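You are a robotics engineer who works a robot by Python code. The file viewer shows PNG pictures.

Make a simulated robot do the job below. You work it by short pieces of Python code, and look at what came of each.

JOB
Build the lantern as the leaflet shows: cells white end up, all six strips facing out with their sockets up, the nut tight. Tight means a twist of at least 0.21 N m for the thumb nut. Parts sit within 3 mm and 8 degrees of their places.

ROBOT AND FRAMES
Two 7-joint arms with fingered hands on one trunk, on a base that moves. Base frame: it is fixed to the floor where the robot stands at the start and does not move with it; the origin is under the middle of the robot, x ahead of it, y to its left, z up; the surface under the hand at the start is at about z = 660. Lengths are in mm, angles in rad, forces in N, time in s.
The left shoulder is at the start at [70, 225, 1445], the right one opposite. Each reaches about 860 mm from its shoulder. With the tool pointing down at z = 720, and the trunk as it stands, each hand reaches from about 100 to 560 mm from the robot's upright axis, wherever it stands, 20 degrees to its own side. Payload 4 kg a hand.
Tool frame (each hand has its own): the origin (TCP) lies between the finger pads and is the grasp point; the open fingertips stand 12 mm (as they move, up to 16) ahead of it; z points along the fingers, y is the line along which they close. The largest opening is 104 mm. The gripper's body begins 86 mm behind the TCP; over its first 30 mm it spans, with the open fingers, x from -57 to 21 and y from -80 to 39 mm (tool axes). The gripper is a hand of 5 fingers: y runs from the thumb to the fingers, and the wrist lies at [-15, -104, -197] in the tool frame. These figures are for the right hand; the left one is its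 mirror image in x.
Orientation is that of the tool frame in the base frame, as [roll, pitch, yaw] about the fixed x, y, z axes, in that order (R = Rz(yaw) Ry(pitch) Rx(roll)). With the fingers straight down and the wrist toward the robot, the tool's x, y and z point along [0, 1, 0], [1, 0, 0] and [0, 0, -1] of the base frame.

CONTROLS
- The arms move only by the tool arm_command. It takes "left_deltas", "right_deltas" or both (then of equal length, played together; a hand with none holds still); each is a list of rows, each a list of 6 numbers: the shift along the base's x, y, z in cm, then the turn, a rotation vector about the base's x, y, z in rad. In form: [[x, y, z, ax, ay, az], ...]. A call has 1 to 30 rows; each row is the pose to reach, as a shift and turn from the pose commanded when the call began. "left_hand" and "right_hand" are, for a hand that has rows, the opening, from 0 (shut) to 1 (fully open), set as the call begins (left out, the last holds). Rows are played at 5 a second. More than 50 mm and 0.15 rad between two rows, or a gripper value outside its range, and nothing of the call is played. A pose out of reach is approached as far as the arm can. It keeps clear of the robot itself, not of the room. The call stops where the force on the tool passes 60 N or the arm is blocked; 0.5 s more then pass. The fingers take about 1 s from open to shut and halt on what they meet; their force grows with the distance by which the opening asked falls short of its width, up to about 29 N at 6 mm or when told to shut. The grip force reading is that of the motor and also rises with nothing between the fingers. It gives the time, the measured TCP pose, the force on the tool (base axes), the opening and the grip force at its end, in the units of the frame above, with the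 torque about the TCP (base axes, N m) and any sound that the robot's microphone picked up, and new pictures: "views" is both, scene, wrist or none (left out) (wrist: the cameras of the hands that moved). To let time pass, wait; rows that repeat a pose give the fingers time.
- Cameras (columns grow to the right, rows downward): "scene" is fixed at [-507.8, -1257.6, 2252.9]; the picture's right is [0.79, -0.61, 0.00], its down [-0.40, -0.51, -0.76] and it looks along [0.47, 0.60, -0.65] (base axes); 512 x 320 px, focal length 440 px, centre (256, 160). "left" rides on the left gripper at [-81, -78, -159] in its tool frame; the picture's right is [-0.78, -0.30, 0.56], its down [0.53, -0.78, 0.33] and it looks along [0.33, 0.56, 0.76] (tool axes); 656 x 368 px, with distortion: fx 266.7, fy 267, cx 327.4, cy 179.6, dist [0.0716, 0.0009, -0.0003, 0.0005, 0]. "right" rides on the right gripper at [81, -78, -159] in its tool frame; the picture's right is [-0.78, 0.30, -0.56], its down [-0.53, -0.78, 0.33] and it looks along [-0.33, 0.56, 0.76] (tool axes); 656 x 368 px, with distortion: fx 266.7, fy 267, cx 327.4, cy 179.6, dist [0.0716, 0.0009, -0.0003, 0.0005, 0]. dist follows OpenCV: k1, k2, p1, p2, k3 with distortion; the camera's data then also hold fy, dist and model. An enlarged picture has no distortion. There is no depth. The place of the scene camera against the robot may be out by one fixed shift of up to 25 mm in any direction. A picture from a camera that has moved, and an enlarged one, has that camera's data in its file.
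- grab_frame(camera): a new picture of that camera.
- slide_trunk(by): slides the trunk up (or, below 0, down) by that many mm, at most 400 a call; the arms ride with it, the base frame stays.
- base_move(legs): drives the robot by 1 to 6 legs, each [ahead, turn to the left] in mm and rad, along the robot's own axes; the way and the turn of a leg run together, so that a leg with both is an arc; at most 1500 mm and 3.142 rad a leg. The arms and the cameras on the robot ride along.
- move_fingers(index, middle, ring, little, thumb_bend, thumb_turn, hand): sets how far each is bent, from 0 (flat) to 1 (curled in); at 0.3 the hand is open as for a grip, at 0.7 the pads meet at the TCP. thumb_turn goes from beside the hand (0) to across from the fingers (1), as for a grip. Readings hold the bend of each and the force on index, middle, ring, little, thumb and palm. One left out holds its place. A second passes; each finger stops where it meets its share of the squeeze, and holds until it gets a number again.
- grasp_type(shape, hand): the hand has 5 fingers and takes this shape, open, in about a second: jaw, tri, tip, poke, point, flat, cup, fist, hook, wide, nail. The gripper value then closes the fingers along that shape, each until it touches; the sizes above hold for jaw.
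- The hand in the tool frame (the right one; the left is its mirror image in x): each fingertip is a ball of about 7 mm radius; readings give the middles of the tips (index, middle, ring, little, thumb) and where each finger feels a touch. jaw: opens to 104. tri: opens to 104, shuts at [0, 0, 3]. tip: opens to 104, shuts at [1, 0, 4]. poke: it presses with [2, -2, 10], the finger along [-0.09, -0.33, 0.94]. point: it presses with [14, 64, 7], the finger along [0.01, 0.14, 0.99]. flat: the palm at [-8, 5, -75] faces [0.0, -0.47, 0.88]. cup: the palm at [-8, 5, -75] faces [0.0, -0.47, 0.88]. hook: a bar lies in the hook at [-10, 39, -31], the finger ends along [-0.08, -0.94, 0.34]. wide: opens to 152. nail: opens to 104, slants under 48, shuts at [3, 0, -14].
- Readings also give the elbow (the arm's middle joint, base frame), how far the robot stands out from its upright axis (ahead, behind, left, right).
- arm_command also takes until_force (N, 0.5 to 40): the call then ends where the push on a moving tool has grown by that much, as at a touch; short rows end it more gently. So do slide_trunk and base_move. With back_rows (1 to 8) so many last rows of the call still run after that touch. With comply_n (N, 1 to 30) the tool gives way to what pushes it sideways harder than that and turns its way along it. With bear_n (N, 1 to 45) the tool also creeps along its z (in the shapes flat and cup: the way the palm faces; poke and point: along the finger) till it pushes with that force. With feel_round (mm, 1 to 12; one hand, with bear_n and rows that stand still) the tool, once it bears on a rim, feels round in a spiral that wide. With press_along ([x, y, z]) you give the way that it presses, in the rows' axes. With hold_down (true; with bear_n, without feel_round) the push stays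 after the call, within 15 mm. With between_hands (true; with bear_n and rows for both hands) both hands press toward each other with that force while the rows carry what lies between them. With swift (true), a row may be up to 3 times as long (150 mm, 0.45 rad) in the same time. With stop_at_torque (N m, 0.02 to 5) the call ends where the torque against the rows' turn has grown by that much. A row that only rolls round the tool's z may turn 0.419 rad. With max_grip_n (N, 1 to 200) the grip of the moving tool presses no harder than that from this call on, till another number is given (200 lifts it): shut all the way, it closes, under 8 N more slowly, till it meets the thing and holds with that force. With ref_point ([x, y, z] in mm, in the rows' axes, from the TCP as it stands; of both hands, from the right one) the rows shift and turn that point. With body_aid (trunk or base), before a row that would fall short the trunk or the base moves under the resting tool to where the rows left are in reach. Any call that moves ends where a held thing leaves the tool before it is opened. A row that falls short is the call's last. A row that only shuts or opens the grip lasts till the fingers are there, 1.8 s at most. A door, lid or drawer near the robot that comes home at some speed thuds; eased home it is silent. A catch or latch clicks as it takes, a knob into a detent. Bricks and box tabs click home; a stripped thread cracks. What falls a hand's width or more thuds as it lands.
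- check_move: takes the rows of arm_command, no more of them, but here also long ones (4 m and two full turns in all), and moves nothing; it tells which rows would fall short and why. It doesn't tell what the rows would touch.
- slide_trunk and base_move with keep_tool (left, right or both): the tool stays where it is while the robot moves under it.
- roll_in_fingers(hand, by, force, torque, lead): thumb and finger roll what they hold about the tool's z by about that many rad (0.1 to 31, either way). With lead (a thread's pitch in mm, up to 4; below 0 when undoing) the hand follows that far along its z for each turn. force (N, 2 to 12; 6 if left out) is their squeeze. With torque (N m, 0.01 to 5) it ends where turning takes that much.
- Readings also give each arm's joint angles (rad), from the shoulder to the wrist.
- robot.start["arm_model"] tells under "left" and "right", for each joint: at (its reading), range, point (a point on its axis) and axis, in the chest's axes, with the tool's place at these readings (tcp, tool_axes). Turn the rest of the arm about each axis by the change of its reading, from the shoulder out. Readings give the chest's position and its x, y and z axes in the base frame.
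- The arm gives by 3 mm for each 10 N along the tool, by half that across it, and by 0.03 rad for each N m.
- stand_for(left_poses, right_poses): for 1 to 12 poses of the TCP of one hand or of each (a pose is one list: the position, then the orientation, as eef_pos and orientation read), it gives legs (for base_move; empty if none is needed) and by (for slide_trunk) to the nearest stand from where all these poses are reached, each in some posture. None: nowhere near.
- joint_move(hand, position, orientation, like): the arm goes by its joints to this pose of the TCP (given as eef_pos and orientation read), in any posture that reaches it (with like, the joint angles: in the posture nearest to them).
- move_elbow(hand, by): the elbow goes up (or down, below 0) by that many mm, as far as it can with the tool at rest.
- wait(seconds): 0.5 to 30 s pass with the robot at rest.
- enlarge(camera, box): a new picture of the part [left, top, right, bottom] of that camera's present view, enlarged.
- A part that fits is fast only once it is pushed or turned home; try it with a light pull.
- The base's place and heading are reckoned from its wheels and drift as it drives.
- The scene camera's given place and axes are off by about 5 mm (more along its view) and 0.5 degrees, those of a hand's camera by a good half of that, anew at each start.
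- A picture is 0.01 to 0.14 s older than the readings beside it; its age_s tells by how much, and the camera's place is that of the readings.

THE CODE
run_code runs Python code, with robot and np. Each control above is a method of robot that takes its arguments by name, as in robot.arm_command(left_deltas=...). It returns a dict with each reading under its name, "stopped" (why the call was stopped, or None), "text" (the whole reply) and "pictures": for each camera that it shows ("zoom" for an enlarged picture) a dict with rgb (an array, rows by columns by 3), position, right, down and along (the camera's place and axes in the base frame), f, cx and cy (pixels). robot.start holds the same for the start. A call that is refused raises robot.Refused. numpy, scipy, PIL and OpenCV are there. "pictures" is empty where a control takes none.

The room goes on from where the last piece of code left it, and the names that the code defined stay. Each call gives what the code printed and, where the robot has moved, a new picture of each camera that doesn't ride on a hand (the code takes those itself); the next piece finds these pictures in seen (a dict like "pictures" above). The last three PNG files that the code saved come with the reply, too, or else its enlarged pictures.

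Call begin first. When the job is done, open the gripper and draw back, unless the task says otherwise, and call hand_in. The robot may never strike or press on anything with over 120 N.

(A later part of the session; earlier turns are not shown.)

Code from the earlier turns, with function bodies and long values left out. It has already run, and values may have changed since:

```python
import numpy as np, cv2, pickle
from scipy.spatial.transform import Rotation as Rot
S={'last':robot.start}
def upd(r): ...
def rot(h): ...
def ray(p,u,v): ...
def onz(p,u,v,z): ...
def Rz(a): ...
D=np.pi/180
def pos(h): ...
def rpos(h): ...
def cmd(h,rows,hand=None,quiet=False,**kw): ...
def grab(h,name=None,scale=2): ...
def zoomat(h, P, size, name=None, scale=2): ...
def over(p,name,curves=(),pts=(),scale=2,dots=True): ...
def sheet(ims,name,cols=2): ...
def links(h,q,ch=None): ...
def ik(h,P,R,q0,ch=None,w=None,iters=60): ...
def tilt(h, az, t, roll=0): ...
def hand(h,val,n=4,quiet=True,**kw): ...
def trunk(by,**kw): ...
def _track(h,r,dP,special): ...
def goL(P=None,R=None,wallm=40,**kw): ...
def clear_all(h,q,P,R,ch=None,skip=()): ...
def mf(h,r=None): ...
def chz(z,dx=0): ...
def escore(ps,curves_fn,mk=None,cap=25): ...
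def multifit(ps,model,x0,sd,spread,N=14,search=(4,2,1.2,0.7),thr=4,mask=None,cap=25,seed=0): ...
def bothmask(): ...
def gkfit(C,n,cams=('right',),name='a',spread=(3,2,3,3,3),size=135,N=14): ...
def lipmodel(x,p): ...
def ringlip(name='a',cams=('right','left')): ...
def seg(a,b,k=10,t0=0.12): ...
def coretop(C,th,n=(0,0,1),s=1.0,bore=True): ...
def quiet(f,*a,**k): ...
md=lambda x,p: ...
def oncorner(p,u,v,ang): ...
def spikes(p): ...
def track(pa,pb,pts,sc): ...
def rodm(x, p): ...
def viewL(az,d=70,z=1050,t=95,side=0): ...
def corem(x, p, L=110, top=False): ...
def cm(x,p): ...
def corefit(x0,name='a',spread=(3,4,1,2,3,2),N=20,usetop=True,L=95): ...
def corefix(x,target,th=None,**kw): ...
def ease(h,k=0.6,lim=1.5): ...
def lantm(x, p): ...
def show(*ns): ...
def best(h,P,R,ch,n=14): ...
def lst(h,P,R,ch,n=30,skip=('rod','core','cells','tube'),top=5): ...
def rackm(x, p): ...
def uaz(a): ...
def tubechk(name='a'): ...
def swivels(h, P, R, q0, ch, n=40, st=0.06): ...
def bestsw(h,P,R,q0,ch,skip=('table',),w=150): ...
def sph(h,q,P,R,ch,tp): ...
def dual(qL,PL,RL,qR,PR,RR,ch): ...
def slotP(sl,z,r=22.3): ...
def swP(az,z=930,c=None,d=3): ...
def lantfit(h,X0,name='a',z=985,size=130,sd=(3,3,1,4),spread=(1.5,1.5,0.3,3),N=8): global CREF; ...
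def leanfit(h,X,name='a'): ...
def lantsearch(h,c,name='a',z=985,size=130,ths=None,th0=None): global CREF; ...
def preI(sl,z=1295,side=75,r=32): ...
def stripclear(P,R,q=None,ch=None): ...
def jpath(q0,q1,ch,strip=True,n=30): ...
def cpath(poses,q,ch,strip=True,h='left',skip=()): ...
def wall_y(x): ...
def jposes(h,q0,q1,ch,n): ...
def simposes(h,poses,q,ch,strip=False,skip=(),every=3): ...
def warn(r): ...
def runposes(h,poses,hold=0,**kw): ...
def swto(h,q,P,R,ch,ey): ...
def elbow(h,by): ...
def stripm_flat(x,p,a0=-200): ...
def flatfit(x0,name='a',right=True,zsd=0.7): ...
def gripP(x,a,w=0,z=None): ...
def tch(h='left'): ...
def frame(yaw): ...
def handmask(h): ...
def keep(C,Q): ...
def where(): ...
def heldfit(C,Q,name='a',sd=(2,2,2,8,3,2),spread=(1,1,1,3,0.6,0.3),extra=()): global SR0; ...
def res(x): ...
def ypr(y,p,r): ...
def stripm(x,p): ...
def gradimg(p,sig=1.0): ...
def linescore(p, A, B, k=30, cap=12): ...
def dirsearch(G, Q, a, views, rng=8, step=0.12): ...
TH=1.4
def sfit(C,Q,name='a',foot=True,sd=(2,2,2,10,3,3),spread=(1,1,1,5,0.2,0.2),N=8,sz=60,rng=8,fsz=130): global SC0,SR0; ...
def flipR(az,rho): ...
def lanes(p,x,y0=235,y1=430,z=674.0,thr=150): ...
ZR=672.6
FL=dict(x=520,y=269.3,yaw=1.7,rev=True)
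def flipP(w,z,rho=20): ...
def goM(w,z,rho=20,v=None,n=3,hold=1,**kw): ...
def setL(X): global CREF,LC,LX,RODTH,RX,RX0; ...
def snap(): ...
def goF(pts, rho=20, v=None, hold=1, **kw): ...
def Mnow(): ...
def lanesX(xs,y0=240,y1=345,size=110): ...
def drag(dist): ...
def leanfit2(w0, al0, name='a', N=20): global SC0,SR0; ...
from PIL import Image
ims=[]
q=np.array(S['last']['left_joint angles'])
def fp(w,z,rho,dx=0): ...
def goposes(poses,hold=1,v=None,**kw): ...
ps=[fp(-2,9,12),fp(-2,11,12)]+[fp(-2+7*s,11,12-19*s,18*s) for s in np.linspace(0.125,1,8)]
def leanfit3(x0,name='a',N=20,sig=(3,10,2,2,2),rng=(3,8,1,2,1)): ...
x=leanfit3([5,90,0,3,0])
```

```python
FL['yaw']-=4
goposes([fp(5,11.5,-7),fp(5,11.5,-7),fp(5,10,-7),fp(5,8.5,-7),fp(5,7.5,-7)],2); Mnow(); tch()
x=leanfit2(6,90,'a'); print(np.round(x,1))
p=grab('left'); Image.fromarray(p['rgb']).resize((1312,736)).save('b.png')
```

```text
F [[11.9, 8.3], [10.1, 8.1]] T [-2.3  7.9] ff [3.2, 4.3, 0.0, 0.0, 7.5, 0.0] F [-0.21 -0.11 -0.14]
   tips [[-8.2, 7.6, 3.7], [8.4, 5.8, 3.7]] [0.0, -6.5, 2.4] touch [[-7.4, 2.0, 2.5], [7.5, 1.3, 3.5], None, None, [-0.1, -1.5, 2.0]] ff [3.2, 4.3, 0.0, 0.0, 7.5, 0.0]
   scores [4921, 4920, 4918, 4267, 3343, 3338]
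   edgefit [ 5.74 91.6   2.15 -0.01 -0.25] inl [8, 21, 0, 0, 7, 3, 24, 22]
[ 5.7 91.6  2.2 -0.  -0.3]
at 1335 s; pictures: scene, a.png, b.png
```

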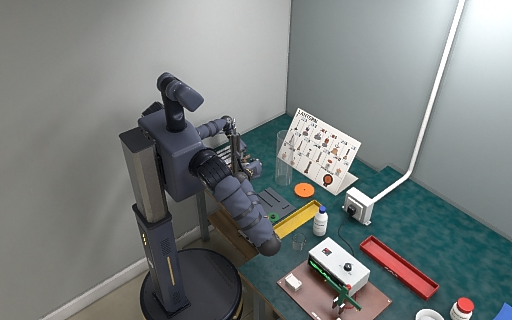

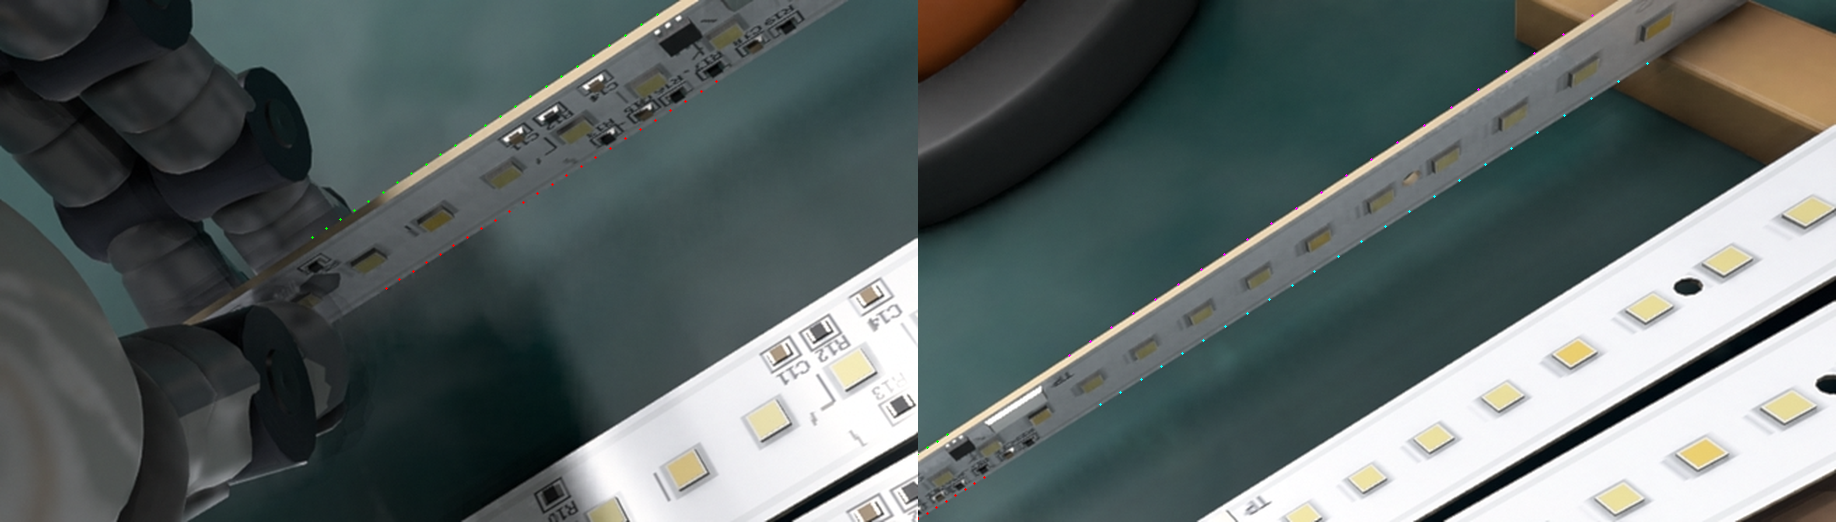

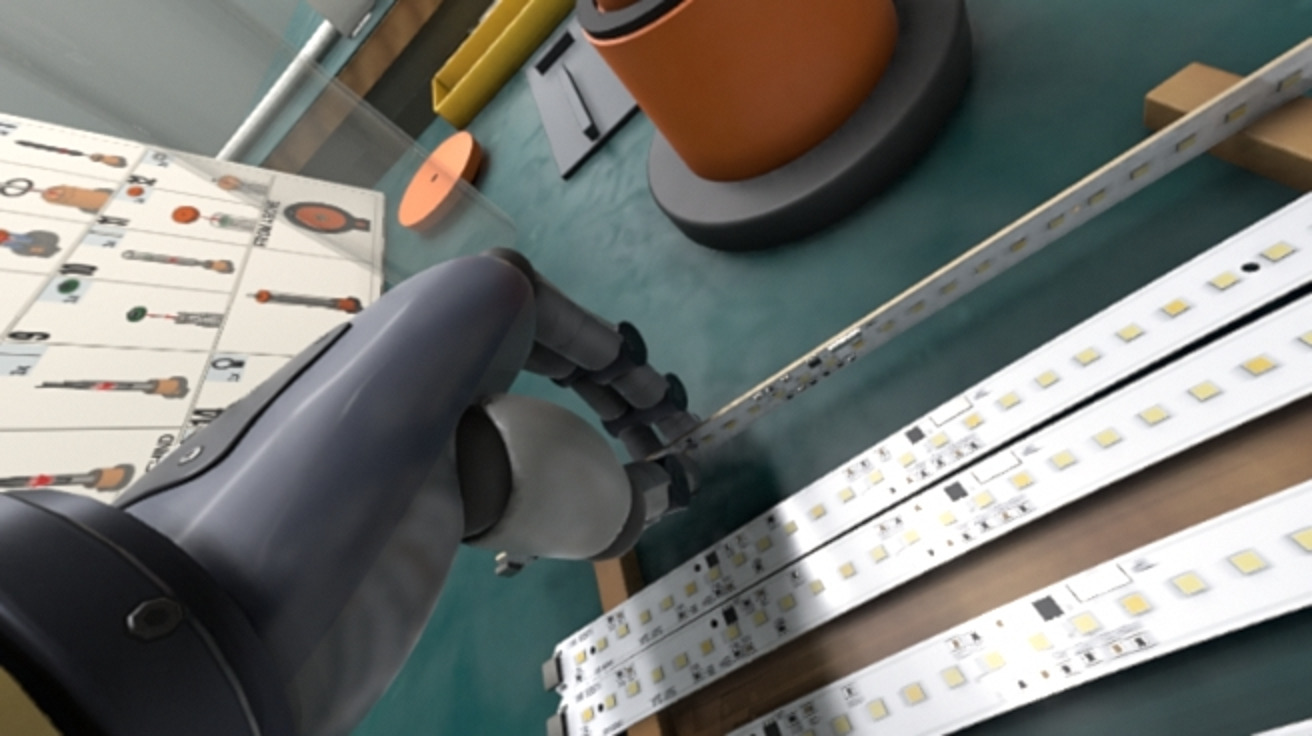

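```python
for z in (7.0,6.5,6.0):
    goposes([fp(5,z,-7)],3); Mnow()
    if mf('left')[2]>0.7: break
x=leanfit2(6,90,None); print(np.round(x,1))
ims=[]; snap()
hand('left',0.0,3,max_grip_n=3); Mnow()
hand('left',0.05,4); Mnow(); x=leanfit2(6,90,None); print(np.round(x,1)); snap()
sheet(ims,'a')
```

```text
F [[12.0, 7.8], [10.2, 7.6]] T [-2.2  7.4] ff [3.3, 4.3, 0.0, 0.0, 7.8, 0.0] F [-0.61  0.12  1.09]
   scores [5098, 5096, 5095, 4312, 3491, 3136]
   edgefit [ 5.53 91.21  2.26 -0.02 -0.17] inl [11, 21, 0, 0, 6, 3, 24, 22]
[ 5.5 91.2  2.3 -0.  -0.2]
   F [[12.1, 8.0], [11.0, 7.7]] T [-2.7  7.5] ff [1.6, 2.3, 0.0, 0.1, 3.5, 0.0] F [-0.29 -0.03  1.85]
   F [[14.3, 7.6], [14.0, 8.1]] T [-7.1  6.2] ff [0.0, 0.0, 0.0, 0.0, 0.1, 0.0] F [ 0.2  -0.34  0.4 ]
   scores [4756, 4756, 4756, 4042, 3898, 3240]
   edgefit [ 5.78 90.5   2.25  0.   -0.15] inl [8, 21, 0, 0, 3, 3, 24, 22]
[ 5.8 90.5  2.3  0.  -0.1]
at 1338 s; pictures: scene, a.png
```

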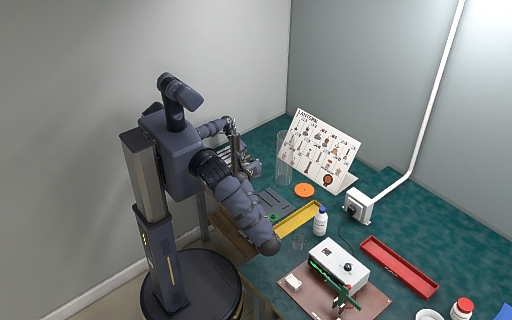

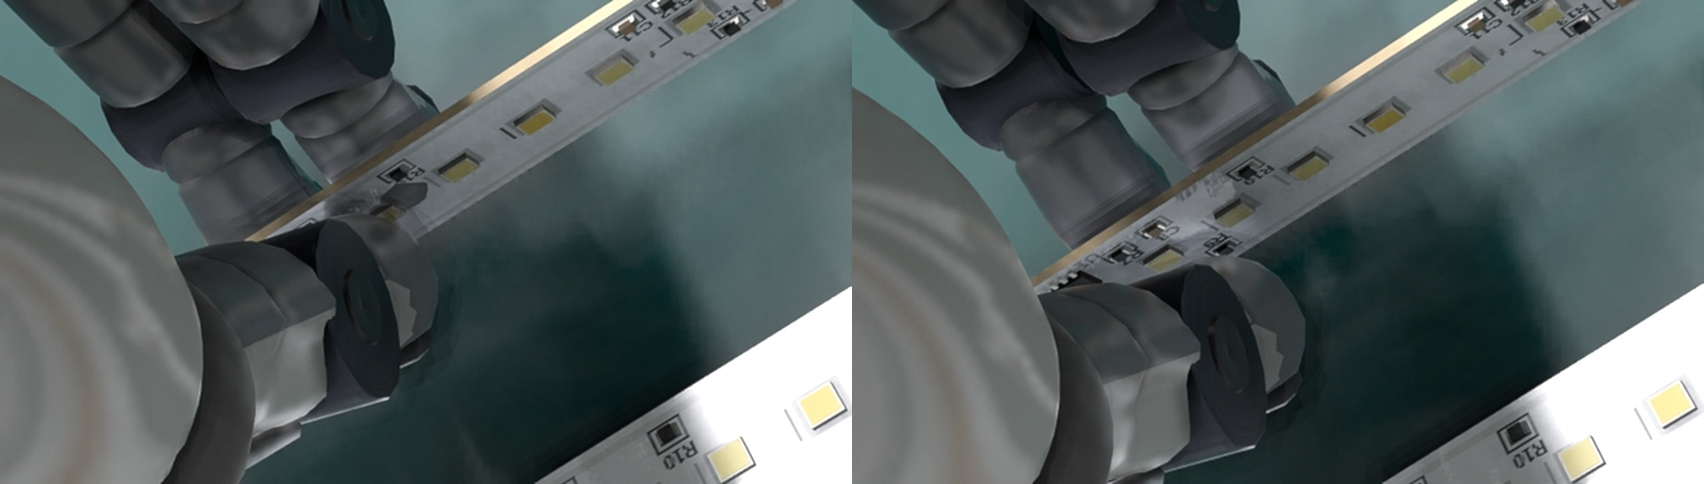

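```python
hand('left',0.2,4); Mnow(); x=leanfit2(6,90,None); print(np.round(x,1))
goposes([fp(5,z,-7) for z in (12,20,30,40)],1); 
goposes([fp(5,z,r) for z,r in ((50,-4),(60,0),(70,4),(80,8))],1)
az=FL['yaw']+180; f=tilt('left',az,0)[:,1]
E0=np.array([FL['x'],FL['y'],ZR])+f*x[0]; YS=FL['yaw']+x[2]; print(E0,YS)
p=grab('left'); Image.fromarray(p['rgb']).resize((1312,736)).save('b.png')
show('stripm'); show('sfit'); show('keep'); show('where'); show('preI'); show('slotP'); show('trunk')
```

```text
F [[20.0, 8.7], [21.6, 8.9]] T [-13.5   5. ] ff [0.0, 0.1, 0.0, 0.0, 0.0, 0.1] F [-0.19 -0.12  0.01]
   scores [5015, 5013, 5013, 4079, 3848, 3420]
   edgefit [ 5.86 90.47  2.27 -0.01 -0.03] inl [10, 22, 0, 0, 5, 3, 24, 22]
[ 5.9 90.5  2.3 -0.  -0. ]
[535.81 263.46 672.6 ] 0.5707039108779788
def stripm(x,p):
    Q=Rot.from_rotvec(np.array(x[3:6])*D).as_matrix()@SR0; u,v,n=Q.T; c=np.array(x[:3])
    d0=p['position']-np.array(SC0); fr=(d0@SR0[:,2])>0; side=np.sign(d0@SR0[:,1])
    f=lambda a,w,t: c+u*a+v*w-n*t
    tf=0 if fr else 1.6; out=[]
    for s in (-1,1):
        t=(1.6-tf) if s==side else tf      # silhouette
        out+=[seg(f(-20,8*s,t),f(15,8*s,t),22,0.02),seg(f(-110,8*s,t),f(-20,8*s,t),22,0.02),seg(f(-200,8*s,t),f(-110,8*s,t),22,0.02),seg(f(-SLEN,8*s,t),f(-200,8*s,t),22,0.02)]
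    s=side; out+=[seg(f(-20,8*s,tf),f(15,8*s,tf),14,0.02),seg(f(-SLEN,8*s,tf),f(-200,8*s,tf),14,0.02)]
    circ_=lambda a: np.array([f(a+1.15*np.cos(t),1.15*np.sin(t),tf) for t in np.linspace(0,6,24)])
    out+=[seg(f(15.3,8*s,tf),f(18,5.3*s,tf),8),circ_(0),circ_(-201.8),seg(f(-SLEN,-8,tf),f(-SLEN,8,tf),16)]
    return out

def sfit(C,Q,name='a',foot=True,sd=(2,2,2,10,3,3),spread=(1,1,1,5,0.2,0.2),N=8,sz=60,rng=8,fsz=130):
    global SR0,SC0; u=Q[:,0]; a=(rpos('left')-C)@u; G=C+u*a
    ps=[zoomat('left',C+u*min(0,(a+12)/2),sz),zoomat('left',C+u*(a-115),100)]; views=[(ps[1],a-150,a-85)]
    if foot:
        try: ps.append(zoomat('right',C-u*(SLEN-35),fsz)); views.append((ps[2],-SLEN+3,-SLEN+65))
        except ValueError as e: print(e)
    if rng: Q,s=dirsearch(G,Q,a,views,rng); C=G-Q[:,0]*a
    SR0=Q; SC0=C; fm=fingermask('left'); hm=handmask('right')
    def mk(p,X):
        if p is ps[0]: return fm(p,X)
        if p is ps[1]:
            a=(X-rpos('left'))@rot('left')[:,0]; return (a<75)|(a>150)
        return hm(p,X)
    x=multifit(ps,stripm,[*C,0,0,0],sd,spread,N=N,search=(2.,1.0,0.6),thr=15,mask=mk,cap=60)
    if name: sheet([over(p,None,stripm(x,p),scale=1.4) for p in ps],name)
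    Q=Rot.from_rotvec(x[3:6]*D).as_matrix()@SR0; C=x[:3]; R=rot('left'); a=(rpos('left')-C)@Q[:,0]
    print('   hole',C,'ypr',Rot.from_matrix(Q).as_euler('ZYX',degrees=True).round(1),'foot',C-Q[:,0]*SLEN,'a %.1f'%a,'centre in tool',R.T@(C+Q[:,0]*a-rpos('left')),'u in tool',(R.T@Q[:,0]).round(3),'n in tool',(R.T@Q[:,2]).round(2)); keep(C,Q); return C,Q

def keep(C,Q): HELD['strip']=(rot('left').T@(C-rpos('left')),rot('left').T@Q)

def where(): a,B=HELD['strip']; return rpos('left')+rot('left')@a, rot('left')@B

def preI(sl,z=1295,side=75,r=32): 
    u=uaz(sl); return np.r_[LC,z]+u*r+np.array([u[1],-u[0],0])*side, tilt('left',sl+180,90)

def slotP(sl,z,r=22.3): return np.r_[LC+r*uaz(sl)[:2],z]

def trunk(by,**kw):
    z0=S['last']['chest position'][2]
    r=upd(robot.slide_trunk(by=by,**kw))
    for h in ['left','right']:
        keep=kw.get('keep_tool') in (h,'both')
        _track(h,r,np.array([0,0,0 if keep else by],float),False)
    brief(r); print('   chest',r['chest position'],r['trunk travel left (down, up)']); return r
at 1342 s; pictures: scene, b.png
```

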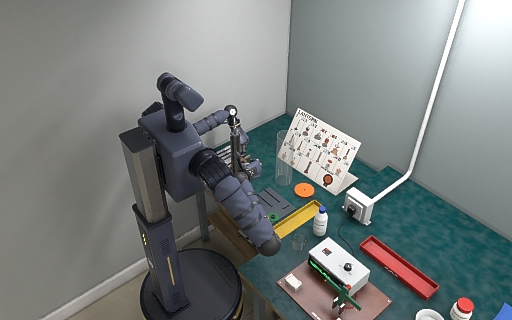

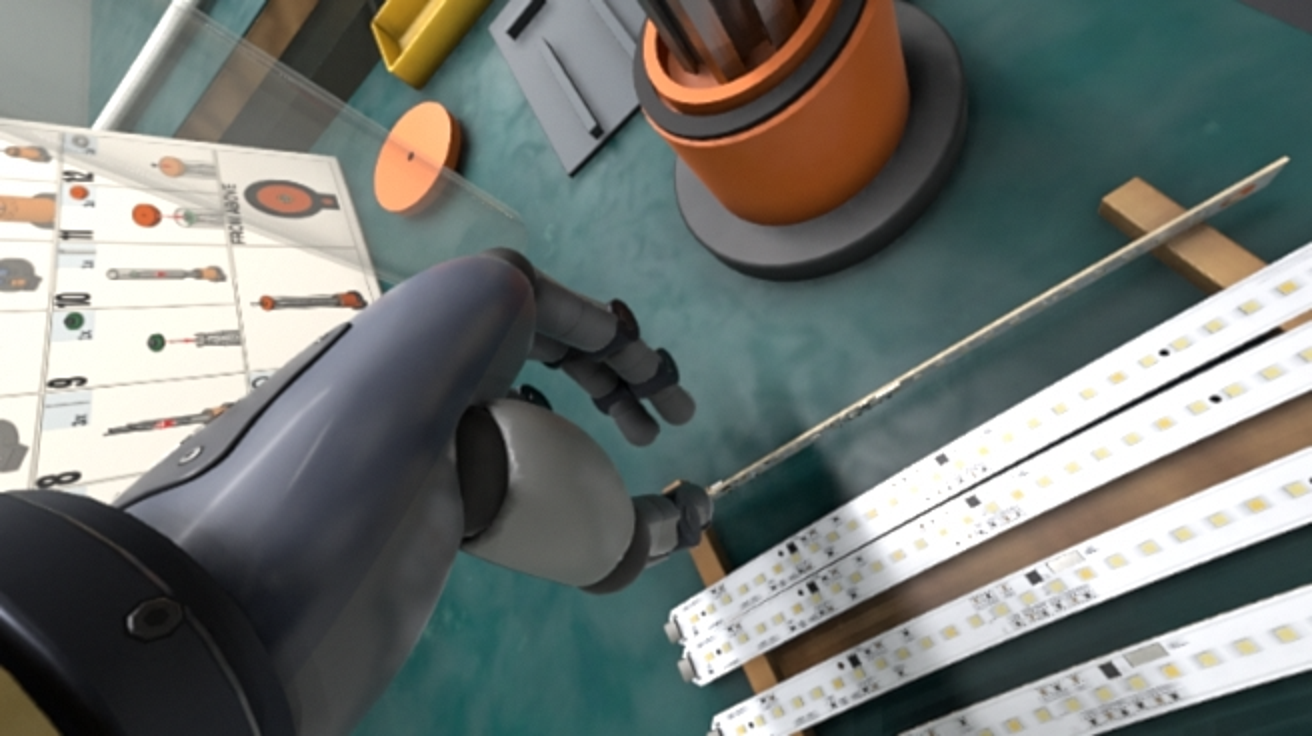

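```python
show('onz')
z=zoomat('left',np.array([337,261.5,682.]),60); sheet([over(z,None,[np.array([[337,261.5,688.6],[337,261.5,672.6]])],scale=1.4)],'a')
print(onz(p,1287/2,157/2,688.6) if True else '')
q=np.array(S['last']['left_joint angles']); ch=chz(1189+215)
q=cpath([([560,270,965],tilt('left',a,0)) for a in (178,135,90,45,2)],q,ch,False)
```

```text
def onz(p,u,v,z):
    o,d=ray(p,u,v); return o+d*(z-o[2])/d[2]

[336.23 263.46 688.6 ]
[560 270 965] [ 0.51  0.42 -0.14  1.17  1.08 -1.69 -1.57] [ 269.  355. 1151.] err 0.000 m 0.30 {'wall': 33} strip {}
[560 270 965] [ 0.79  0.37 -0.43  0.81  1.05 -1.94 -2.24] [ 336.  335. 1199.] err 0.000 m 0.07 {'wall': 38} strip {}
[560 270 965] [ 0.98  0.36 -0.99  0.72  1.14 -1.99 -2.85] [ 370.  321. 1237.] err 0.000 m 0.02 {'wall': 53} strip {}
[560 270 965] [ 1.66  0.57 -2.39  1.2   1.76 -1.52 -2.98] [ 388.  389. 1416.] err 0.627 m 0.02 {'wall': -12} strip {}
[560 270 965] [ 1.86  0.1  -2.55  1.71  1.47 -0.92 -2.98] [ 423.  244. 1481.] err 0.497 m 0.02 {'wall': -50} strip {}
at 1342 s; pictures: a.png
```

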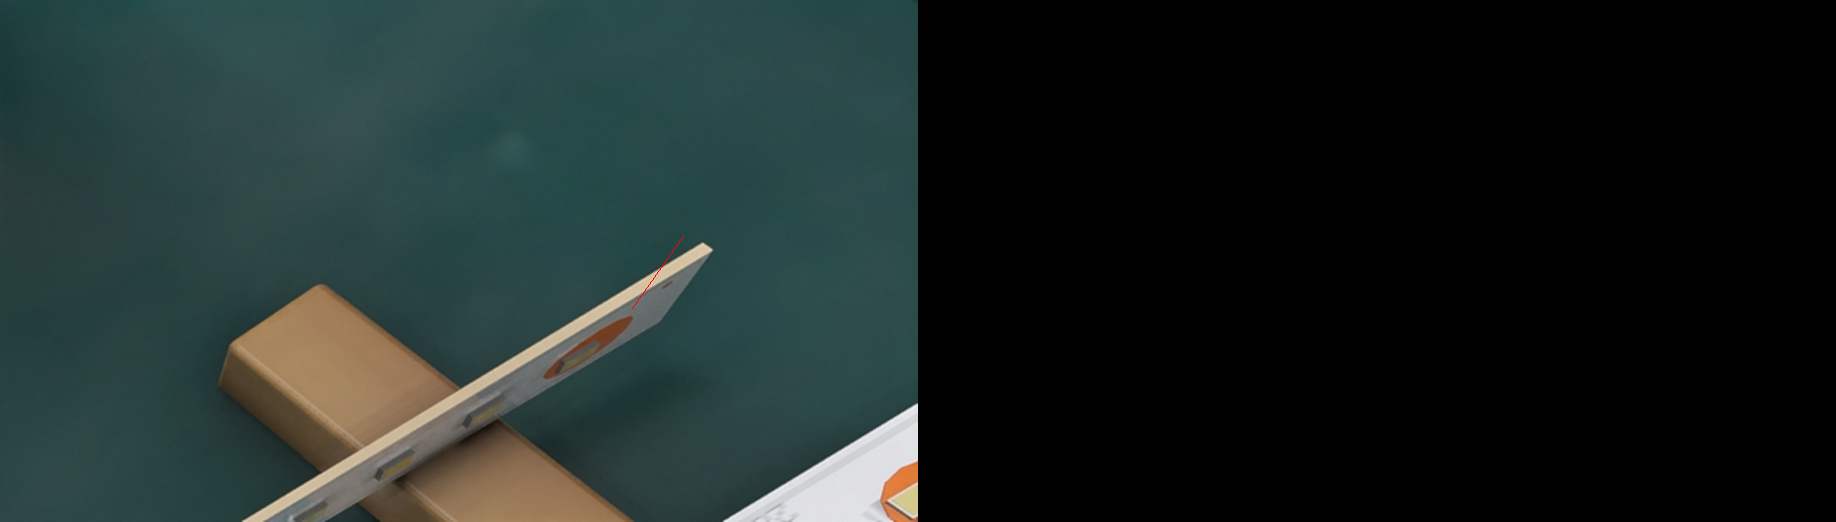

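```python
q=np.array(S['last']['left_joint angles']); ch=chz(1189+215)
q=cpath([([x_,270,965],tilt('left',a,0)) for a,x_ in ((178,560),(225,560),(270,570),(315,580),(362,593))],q,ch,False)
print(pos('right'),S['last']['right_elbow'])
```

```text
[560 270 965] [ 0.51  0.42 -0.14  1.17  1.08 -1.69 -1.57] [ 269.  355. 1151.] err 0.000 m 0.30 {'wall': 33} strip {}
[560 270 965] [ 0.23  0.33  0.07  1.57  0.79 -1.38 -0.83] [ 192.  331. 1105.] err 0.000 m 0.32 {'wall': 37} strip {}
[570 270 965] [ 0.14  0.06  0.14  1.75  0.12 -1.26 -0.12] [ 168.  247. 1081.] err 0.000 m 0.47 {'rod': 51, 'wall': 57} strip {}
[580 270 965] [ 0.24 -0.24  0.19  1.66 -0.63 -1.3   0.58] [ 197.  150. 1096.] err 0.000 m 0.17 {'rod': 26} strip {}
[593 270 965] [ 0.53 -0.34  0.33  1.26 -1.09 -1.58  1.38] [ 275.  118. 1143.] err 0.000 m 0.06 {'rod': 0} strip {}
[400.77  -9.8  929.45] [173.5, -451.2, 955.3]
at 1342 s; pictures: none, as the robot has not moved
```

```python
q=np.array(S['last']['left_joint angles']); ch=chz(1440)
def swl(P,R,q,ch,k=4):
    qs=swivels('left',np.array(P,float),R,q,ch)
    for qq in qs[::k]+[qs[-1]]:
        cl=clear_all('left',qq,np.array(P,float),R,ch,('table',))
        print('     ',np.round(qq,2),links('left',qq,ch)[1].round(),{k:round(v) for k,v in cl.items() if v<70})
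for a,x_ in ((178,560),(225,560),(270,570),(315,580),(362,593)):
    q,e=ik('left',[x_,270,1000],tilt('left',a,0),q,ch); 
    if a>=315: print(a); swl([x_,270,1000],tilt('left',a,0),q,ch)
for rho in (0,10,20):
    print('pinch',rho); ch2=chz(1150); R=flipR(0.5,rho); qq,e=ik('left',[606,264,685],R,q,ch2); swl([606,264,685],R,qq,ch2)
```

```text
315
      [ 0.78  0.73 -1.23  1.65  0.34 -1.49  1.75] [ 289.  430. 1261.] {'wall': -36}
      [ 0.66  0.7  -1.06  1.65  0.26 -1.52  1.65] [ 274.  421. 1238.] {'wall': -28}
      [ 0.56  0.64 -0.9   1.65  0.17 -1.54  1.55] [ 259.  407. 1215.] {'wall': -15}
      [ 0.47  0.57 -0.75  1.65  0.08 -1.55  1.44] [ 245.  390. 1192.] {'wall': 3}
      [ 0.39  0.49 -0.6   1.65 -0.02 -1.56  1.33] [ 231.  367. 1172.] {'wall': 25}
      [ 0.32  0.39 -0.46  1.65 -0.12 -1.55  1.21] [ 218.  340. 1153.] {'wall': 52}
      [ 0.28  0.28 -0.33  1.65 -0.22 -1.53  1.08] [ 208.  308. 1139.] {}
      [ 0.24  0.16 -0.21  1.65 -0.32 -1.49  0.96] [ 200.  273. 1128.] {}
      [ 0.23  0.04 -0.08  1.65 -0.43 -1.45  0.84] [ 195.  235. 1123.] {'rod': 65}
      [ 0.22 -0.08  0.04  1.65 -0.52 -1.39  0.72] [ 194.  197. 1124.] {'rod': 57}
      [ 0.24 -0.21  0.16  1.65 -0.61 -1.32  0.6 ] [ 196.  159. 1130.] {'rod': 51}
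      [ 0.27 -0.33  0.29  1.65 -0.69 -1.24  0.5 ] [ 202.  122. 1142.] {'rod': 47}
      [ 0.28 -0.36  0.33  1.65 -0.71 -1.21  0.47] [ 204.  114. 1146.] {'rod': 46}
362
      [ 0.8   0.43 -1.03  1.26  0.37 -1.9   2.21] [ 330.  344. 1234.] {'wall': 50}
      [ 0.73  0.38 -0.88  1.26  0.22 -1.93  2.12] [ 320.  331. 1216.] {'wall': 63}
      [ 0.66  0.33 -0.74  1.26  0.08 -1.94  2.03] [ 310.  315. 1200.] {}
      [ 0.61  0.26 -0.6   1.26 -0.08 -1.94  1.93] [ 300.  296. 1186.] {}
      [ 0.57  0.19 -0.47  1.26 -0.23 -1.93  1.84] [ 292.  275. 1175.] {'rod': 69}
      [ 0.53  0.11 -0.34  1.26 -0.38 -1.9   1.74] [ 285.  251. 1166.] {'rod': 58}
      [ 0.51  0.02 -0.21  1.26 -0.53 -1.86  1.65] [ 279.  226. 1161.] {'rod': 49}
      [ 0.49 -0.07 -0.08  1.26 -0.68 -1.8   1.57] [ 275.  198. 1160.] {'rod': 41}
      [ 0.49 -0.16  0.06  1.26 -0.83 -1.74  1.5 ] [ 273.  171. 1162.] {'rod': 36}
      [ 0.5  -0.25  0.19  1.26 -0.97 -1.66  1.43] [ 273.  143. 1169.] {'rod': 36}
      [ 0.53 -0.35  0.34  1.26 -1.1  -1.57  1.38] [ 275.  117. 1180.] {'rod': 39}
      [ 0.54 -0.37  0.37  1.26 -1.13 -1.55  1.37] [ 276.  111. 1183.] {'rod': 40}
pinch 0
      [ 0.83  0.39 -1.1   1.13  0.39 -1.8   2.21] [340. 329. 947.] {'rod': 56, 'tube': 56, 'core': 36, 'wall': 65}
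      [ 0.76  0.35 -0.95  1.13  0.25 -1.83  2.13] [329. 318. 930.] {'rod': 51, 'tube': 56, 'core': 31}
      [ 0.7   0.3  -0.8   1.13  0.1  -1.84  2.04] [319. 304. 914.] {'rod': 44, 'tube': 56, 'core': 24}
      [ 0.65  0.24 -0.66  1.13 -0.05 -1.84  1.96] [310. 288. 901.] {'rod': 35, 'tube': 56, 'core': 15}
      [ 0.6   0.17 -0.51  1.13 -0.2  -1.83  1.87] [301. 268. 890.] {'rod': 25, 'tube': 56, 'core': 5}
      [ 0.56  0.1  -0.37  1.13 -0.35 -1.81  1.78] [294. 247. 882.] {'rod': 14, 'tube': 56, 'cells': 65, 'core': -6}
      [ 0.54  0.02 -0.24  1.13 -0.51 -1.77  1.7 ] [288. 223. 877.] {'rod': 2, 'tube': 56, 'cells': 60, 'core': -18}
      [ 0.53 -0.07 -0.1   1.13 -0.66 -1.72  1.63] [284. 198. 875.] {'rod': -10, 'tube': 56, 'cells': 57, 'core': -30}
      [ 0.52 -0.15  0.05  1.13 -0.8  -1.66  1.56] [282. 173. 877.] {'rod': -23, 'tube': 56, 'cells': 57, 'core': -43}
      [ 0.53 -0.24  0.19  1.13 -0.95 -1.59  1.5 ] [281. 148. 883.] {'rod': -34, 'tube': 56, 'cells': 61, 'core': -54}
      [ 0.56 -0.32  0.34  1.13 -1.09 -1.51  1.45] [283. 124. 893.] {'rod': -45, 'tube': 56, 'cells': 67, 'core': -54}
      [ 0.57 -0.36  0.42  1.13 -1.15 -1.47  1.43] [285. 113. 899.] {'rod': -48, 'tube': 56, 'core': -54}
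pinch 10
      [ 0.79  0.45 -1.    1.19  0.49 -1.72  2.16] [327. 352. 945.] {'core': 60, 'wall': 43}
      [ 0.72  0.41 -0.84  1.19  0.36 -1.76  2.08] [317. 338. 927.] {'core': 54, 'wall': 56}
      [ 0.66  0.35 -0.69  1.19  0.21 -1.78  1.99] [308. 322. 911.] {'rod': 67, 'core': 47}
      [ 0.61  0.28 -0.55  1.19  0.07 -1.8   1.9 ] [300. 303. 898.] {'rod': 60, 'core': 40}
      [ 0.57  0.2  -0.41  1.19 -0.08 -1.8   1.81] [293. 281. 887.] {'rod': 49, 'core': 29}
      [ 0.54  0.12 -0.27  1.19 -0.23 -1.78  1.71] [288. 257. 879.] {'rod': 37, 'core': 17}
      [ 0.52  0.03 -0.13  1.19 -0.38 -1.75  1.62] [284. 231. 874.] {'rod': 24, 'cells': 70, 'core': 4}
      [ 0.52 -0.05  0.    1.19 -0.52 -1.71  1.54] [282. 205. 874.] {'rod': 11, 'cells': 65, 'core': -9}
      [ 0.52 -0.14  0.14  1.19 -0.67 -1.66  1.46] [282. 178. 877.] {'rod': -2, 'cells': 64, 'core': -22}
      [ 0.54 -0.23  0.29  1.19 -0.81 -1.59  1.39] [284. 152. 884.] {'rod': -15, 'cells': 67, 'core': -35}
      [ 0.58 -0.32  0.43  1.19 -0.94 -1.52  1.33] [288. 127. 895.] {'rod': -26, 'core': -46}
      [ 0.6  -0.36  0.51  1.19 -1.01 -1.48  1.3 ] [291. 116. 902.] {'rod': -32, 'core': -52}
pinch 20
      [ 0.75  0.51 -0.89  1.22  0.6  -1.64  2.08] [314. 369. 943.] {'wall': 25}
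      [ 0.68  0.45 -0.74  1.22  0.47 -1.69  2.01] [305. 354. 925.] {'wall': 40}
      [ 0.63  0.38 -0.58  1.22  0.34 -1.72  1.92] [298. 335. 908.] {'wall': 58}
      [ 0.58  0.31 -0.44  1.22  0.2  -1.75  1.83] [291. 314. 895.] {'core': 64}
      [ 0.55  0.23 -0.3   1.22  0.05 -1.76  1.74] [287. 290. 884.] {'core': 52}
      [ 0.53  0.14 -0.16  1.22 -0.1  -1.76  1.64] [284. 265. 877.] {'rod': 59, 'core': 39}
      [ 0.52  0.05 -0.03  1.22 -0.24 -1.74  1.55] [282. 238. 874.] {'rod': 46, 'core': 26}
      [ 0.52 -0.04  0.11  1.22 -0.39 -1.71  1.45] [283. 211. 874.] {'rod': 33, 'core': 13}
      [ 0.54 -0.13  0.25  1.22 -0.53 -1.67  1.37] [286. 184. 879.] {'rod': 16, 'core': -4}
      [ 0.57 -0.22  0.39  1.22 -0.67 -1.61  1.29] [291. 158. 887.] {'rod': 1, 'core': -19}
      [ 0.61 -0.3   0.54  1.22 -0.81 -1.55  1.21] [297. 134. 899.] {'rod': -14, 'core': -34}
      [ 0.65 -0.36  0.65  1.22 -0.9  -1.49  1.17] [303. 118. 910.] {'rod': -25, 'core': -45}
at 1342 s; pictures: none, as the robot has not moved
```

```python
def elbto(ey,tol=12):
    # swing the left elbow so that its y comes near ey (by raising or lowering it)
    for it in range(3):
        q=np.array(S['last']['left_joint angles']); e=np.array(S['last']['left_elbow'])
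        if abs(e[1]-ey)<tol: return
        q2=swto('left',q,rpos('left'),rot('left'),None,ey); e2=links('left',q2)[1]; e1=links('left',q)[1]
        by=e2[2]-e1[2]; print('   elbow',e,'->',e2.round(),'by',round(by))
        if abs(by)<3: return
        r=upd(robot.move_elbow(hand='left',by=float(by))); _track('left',r,np.zeros(3),False); warn(r); print('   now',r['left_elbow'],r['stands out'])
        if abs(r['left_elbow'][1]-e[1])<3: return
trunk(250)
for a,x_ in ((178,560),(225,560),(270,570)):
    goL([x_,270,1005],tilt('left',a,0)); print(S['last']['left_elbow'],S['last']['left_joint angles'])
elbto(340)
goL([580,270,1005],tilt('left',315,0)); print(S['last']['left_elbow'],S['last']['left_joint angles'])
```

```text
left pos [ 535.7  263.4 1005.8] rpy [-172.3   -0.3   -1.7] F [0.4, 0.3, -0.3] T [0.02, -0.01, 0.01] gap 18.1 ff [0.1, 0.0, 0.0, 0.0, 0.0, 0.1]
right pos [ 401.5   -9.2 1177.3] rpy [180.  -60.   75.2] F [0.3, 0.1, 0.2] T [0.04, 0.0, 0.02] gap 30.7 ff [0.0, 0.0, 0.1, 0.1, 0.0, 0.0]
   chest [31.4, -1.0, 1437.7] [-933.0, 7.0]
left pos [ 562.9  268.1 1004.7] rpy [-179.6    0.1   -2.2] F [0.8, 0.1, 0.4] T [0.02, 0.0, 0.0] gap 18.1 ff [0.1, 0.0, 0.0, 0.0, 0.0, 0.0]
    elbow [270.5, 352.6, 1186.2] pred [ 269.  354. 1183.] q [ 0.52  0.41 -0.13  1.19  1.07 -1.71 -1.55] {'wall': 35}
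[270.5, 352.6, 1186.2] [0.517, 0.415, -0.131, 1.19, 1.073, -1.707, -1.553]
left pos [ 560.5  270.5 1004.5] rpy [179.6  -0.2  45.1] F [-0.3, 0.0, -0.4] T [0.04, -0.02, -0.01] gap 18.1 ff [0.0, 0.0, 0.0, 0.1, 0.0, 0.1]
    elbow [193.6, 333.4, 1141.1] pred [ 192.  330. 1139.] q [ 0.22  0.33  0.07  1.59  0.8  -1.38 -0.82] {}
[193.6, 333.4, 1141.1] [0.222, 0.333, 0.072, 1.592, 0.796, -1.382, -0.819]
left pos [ 570.1  268.7 1006. ] rpy [-180.    -0.2   90.4] F [-0.5, 0.4, -0.2] T [0.01, 0.0, 0.0] gap 18.1 ff [0.1, 0.0, 0.0, 0.0, 0.0, 0.1]
    elbow [164.5, 293.5, 1121.4] pred [ 169.  250. 1116.] q [ 0.13  0.22  0.    1.77  0.19 -1.25  0.06] {}
[164.5, 293.5, 1121.4] [0.133, 0.216, 0.002, 1.77, 0.188, -1.253, 0.056]
   elbow [ 164.5  293.5 1121.4] -> [ 168.  343. 1138.] by 16
   now [170.7, 341.2, 1137.8] [593.0, 270.0, 409.0, 522.0]
left pos [ 580.7  268.9 1005. ] rpy [-179.9    0.3  135.1] F [-0.3, 0.0, 0.5] T [0.01, -0.01, 0.0] gap 18.1 ff [0.0, 0.1, 0.1, 0.0, 0.1, 0.1]
    elbow [203.2, 285.4, 1133.1] pred [ 198.  242. 1123.] q [ 0.26  0.21 -0.25  1.68 -0.28 -1.53  1.  ] {}
[203.2, 285.4, 1133.1] [0.258, 0.215, -0.251, 1.676, -0.278, -1.529, 1.004]
at 1353 s; pictures: scene
```

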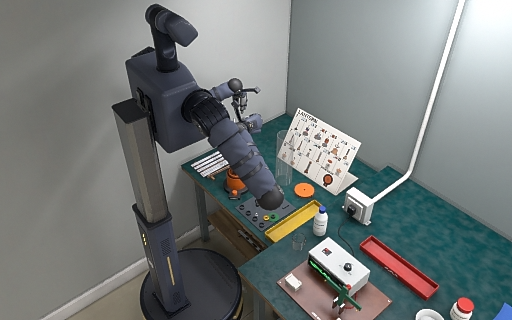

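```python
elbto(340)
FL=dict(x=606,y=264.2,yaw=0.57,rev=False,v=0.2)
P,R=flipP(0,0,10); goL([P[0],P[1],1005],R); elbto(325)
print(S['last']['left_elbow'],S['last']['left_joint angles'])
q=np.array(S['last']['left_joint angles'])
for dz in (-100,-200,-280,-322):
    c=chz(S['last']['chest position'][2]+dz)
    print(dz,{k:round(v) for k,v in clear_all('left',q,rpos('left')+[0,0,dz],rot('left'),c).items() if v<70},{k:round(v) for k,v in clear_all('right',np.array(S['last']['right_joint angles']),rpos('right')+[0,0,dz],rot('right'),c).items() if v<70})
```

```text
elbow [ 203.2  285.4 1133.1] -> [ 219.  337. 1151.] by 20
   now [218.3, 339.1, 1150.8] [592.0, 270.0, 415.0, 522.0]
left pos [ 605.9  265.7 1004.4] rpy [-170.     0.1 -179.4] F [0.3, 0.0, 0.5] T [0.01, 0.0, 0.03] gap 18.1 ff [0.1, 0.0, 0.0, 0.0, 0.1, 0.0]
    elbow [290.9, 258.4, 1167.4] pred [ 291.  256. 1169.] q [ 0.55  0.12 -0.25  1.28 -0.25 -1.87  1.67] {}
   elbow [ 290.9  258.4 1167.4] -> [ 309.  326. 1201.] by 33
   now [308.2, 326.7, 1200.2] [607.0, 270.0, 408.0, 522.0]
[308.2, 326.7, 1200.2] [0.665, 0.358, -0.651, 1.285, 0.197, -1.874, 1.962]
-100 {'rod': 69, 'wall': 68} {}
-200 {'rod': 68, 'core': 49, 'wall': 68} {}
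-280 {'rod': 68, 'core': 48, 'table': 47, 'wall': 68} {}
-322 {'rod': 68, 'core': 48, 'table': 5, 'wall': 68} {'glass': 66}
at 1357 s; pictures: scene
```

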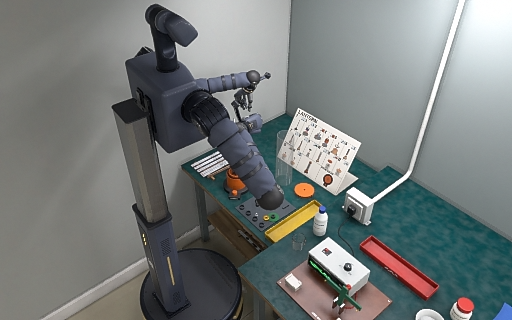

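```python
trunk(-285)
p=grab('left'); Image.fromarray(p['rgb']).resize((1312,736)).save('b.png')
z=zoomat('left',np.array([602,264.2,682.]),50)
C=np.array([602.2,264.9,680.6]); u=uaz(0.57)
sheet([over(z,None,[seg(C+u*-60+[0,0,8],C+u*19+[0,0,8],30),seg(C+u*-60-[0,0,8],C+u*19-[0,0,8],30),np.array([C])],scale=1.4)],'a')
```

```text
left pos [605.1 265.6 719.3] rpy [-170.1    0.2 -179.5] F [0.5, -0.2, 0.6] T [-0.01, -0.02, -0.02] gap 18.1 ff [0.1, 0.0, 0.0, 0.0, 0.1, 0.0]
right pos [399.9 -10.2 894.3] rpy [179.8 -60.2  75.3] F [-1.2, 0.5, 0.2] T [0.0, -0.03, 0.01] gap 30.7 ff [0.0, 0.1, 0.1, 0.1, 0.0, 0.1]
   chest [29.4, -0.5, 1155.3] [-648.0, 292.0]
at 1361 s; pictures: scene, b.png, a.png
```

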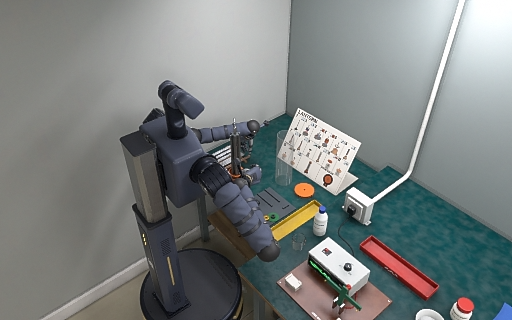

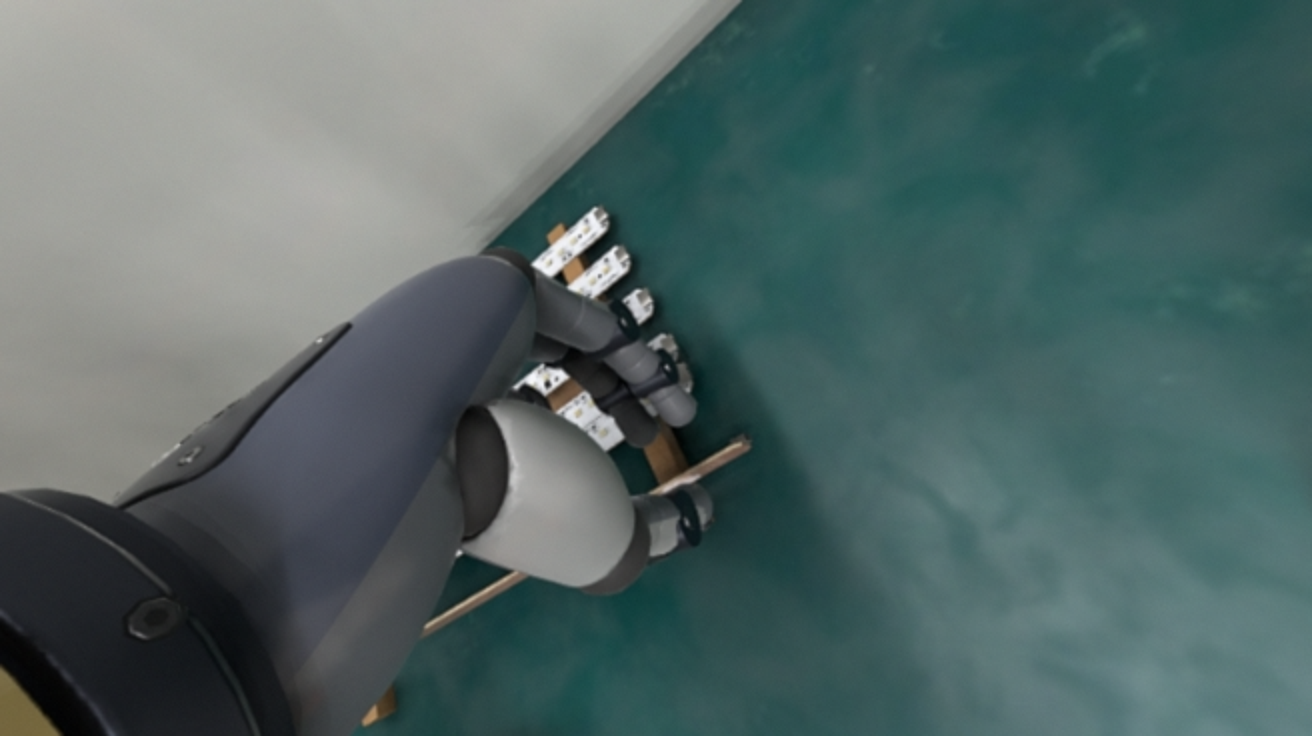

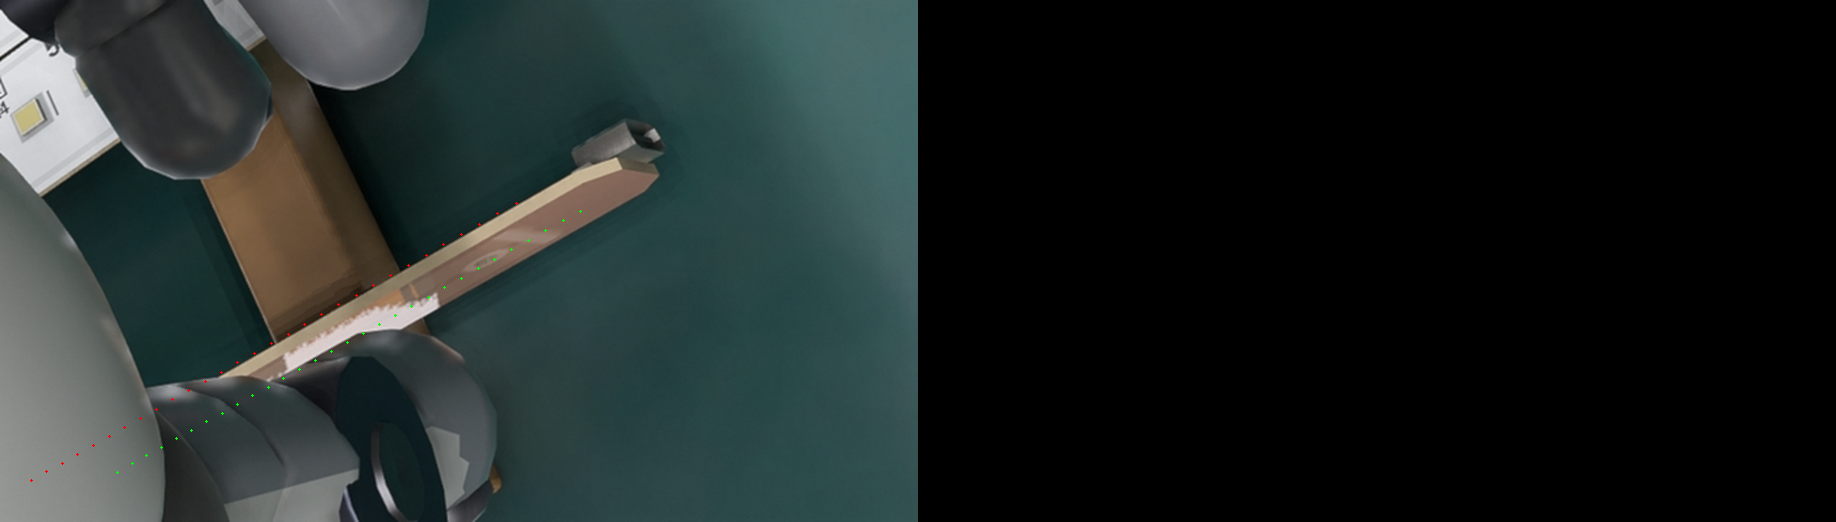

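```python
def onplane(p,u_,v_,P0,n):
    o,d=ray(p,u_,v_); return o+d*((np.array(P0)-o)@n)/(d@n)
s=1/1.4
print(onz(z,575*s,178*s,688.6), onz(z,621*s,169*s,685.9), onz(z,658*s,176*s,675.3), onz(z,485*s,263*s,680.6), onz(z,440*s,305*s,672.6), onz(z,250*s,372*s,688.6))
print('socket',onz(z,573*s,153*s,684.5),onz(z,625*s,120*s,684.5), 'rail edge',onz(z,400*s,272*s,672.6),onz(z,275*s,343*s,672.6))
print(z['rgb'].shape)
```

```text
[617.98 264.38 688.6 ] [621.47 263.67 685.9 ] [621.23 263.75 675.3 ] [603.36 263.28 680.6 ] [593.93 263.5  672.6 ] [579.45 263.27 688.6 ]
socket [617.51 267.49 684.5 ] [623.48 267.8  684.5 ] rail edge [591.35 268.41 672.6 ] [575.06 268.28 672.6 ]
(373, 656, 3)
at 1361 s; pictures: none, as the robot has not moved
```

```python
FL=dict(x=602.5,y=264.3,yaw=0.57,rev=False,v=0.15)
goposes([flipP(0,40,7),flipP(0,30,4)],2,v=0.15); Mnow()
goposes([flipP(0,22,4),flipP(0,15,4),flipP(0,9.5,4)],3); Mnow(); print(rpos('left'))
ims=[over(zoomat('left',np.array([602,264.2,682.]),50),None,scale=1.4)]
sheet(ims,'a')
```

```text
F [[15.1, 29.8], [15.0, 30.4]] T [-14.6  32.8] ff [0.1, 0.1, 0.0, 0.0, 0.0, 0.0] F [ 0.41  0.26 -0.35]
   F [[16.3, 7.2], [16.2, 7.8]] T [-13.4  10.4] ff [0.0, 0.1, 0.0, 0.0, 0.1, 0.0] F [ 0.3  -0.06 -0.05]
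[601.1 265.9 684.8]
at 1363 s; pictures: scene, a.png
```

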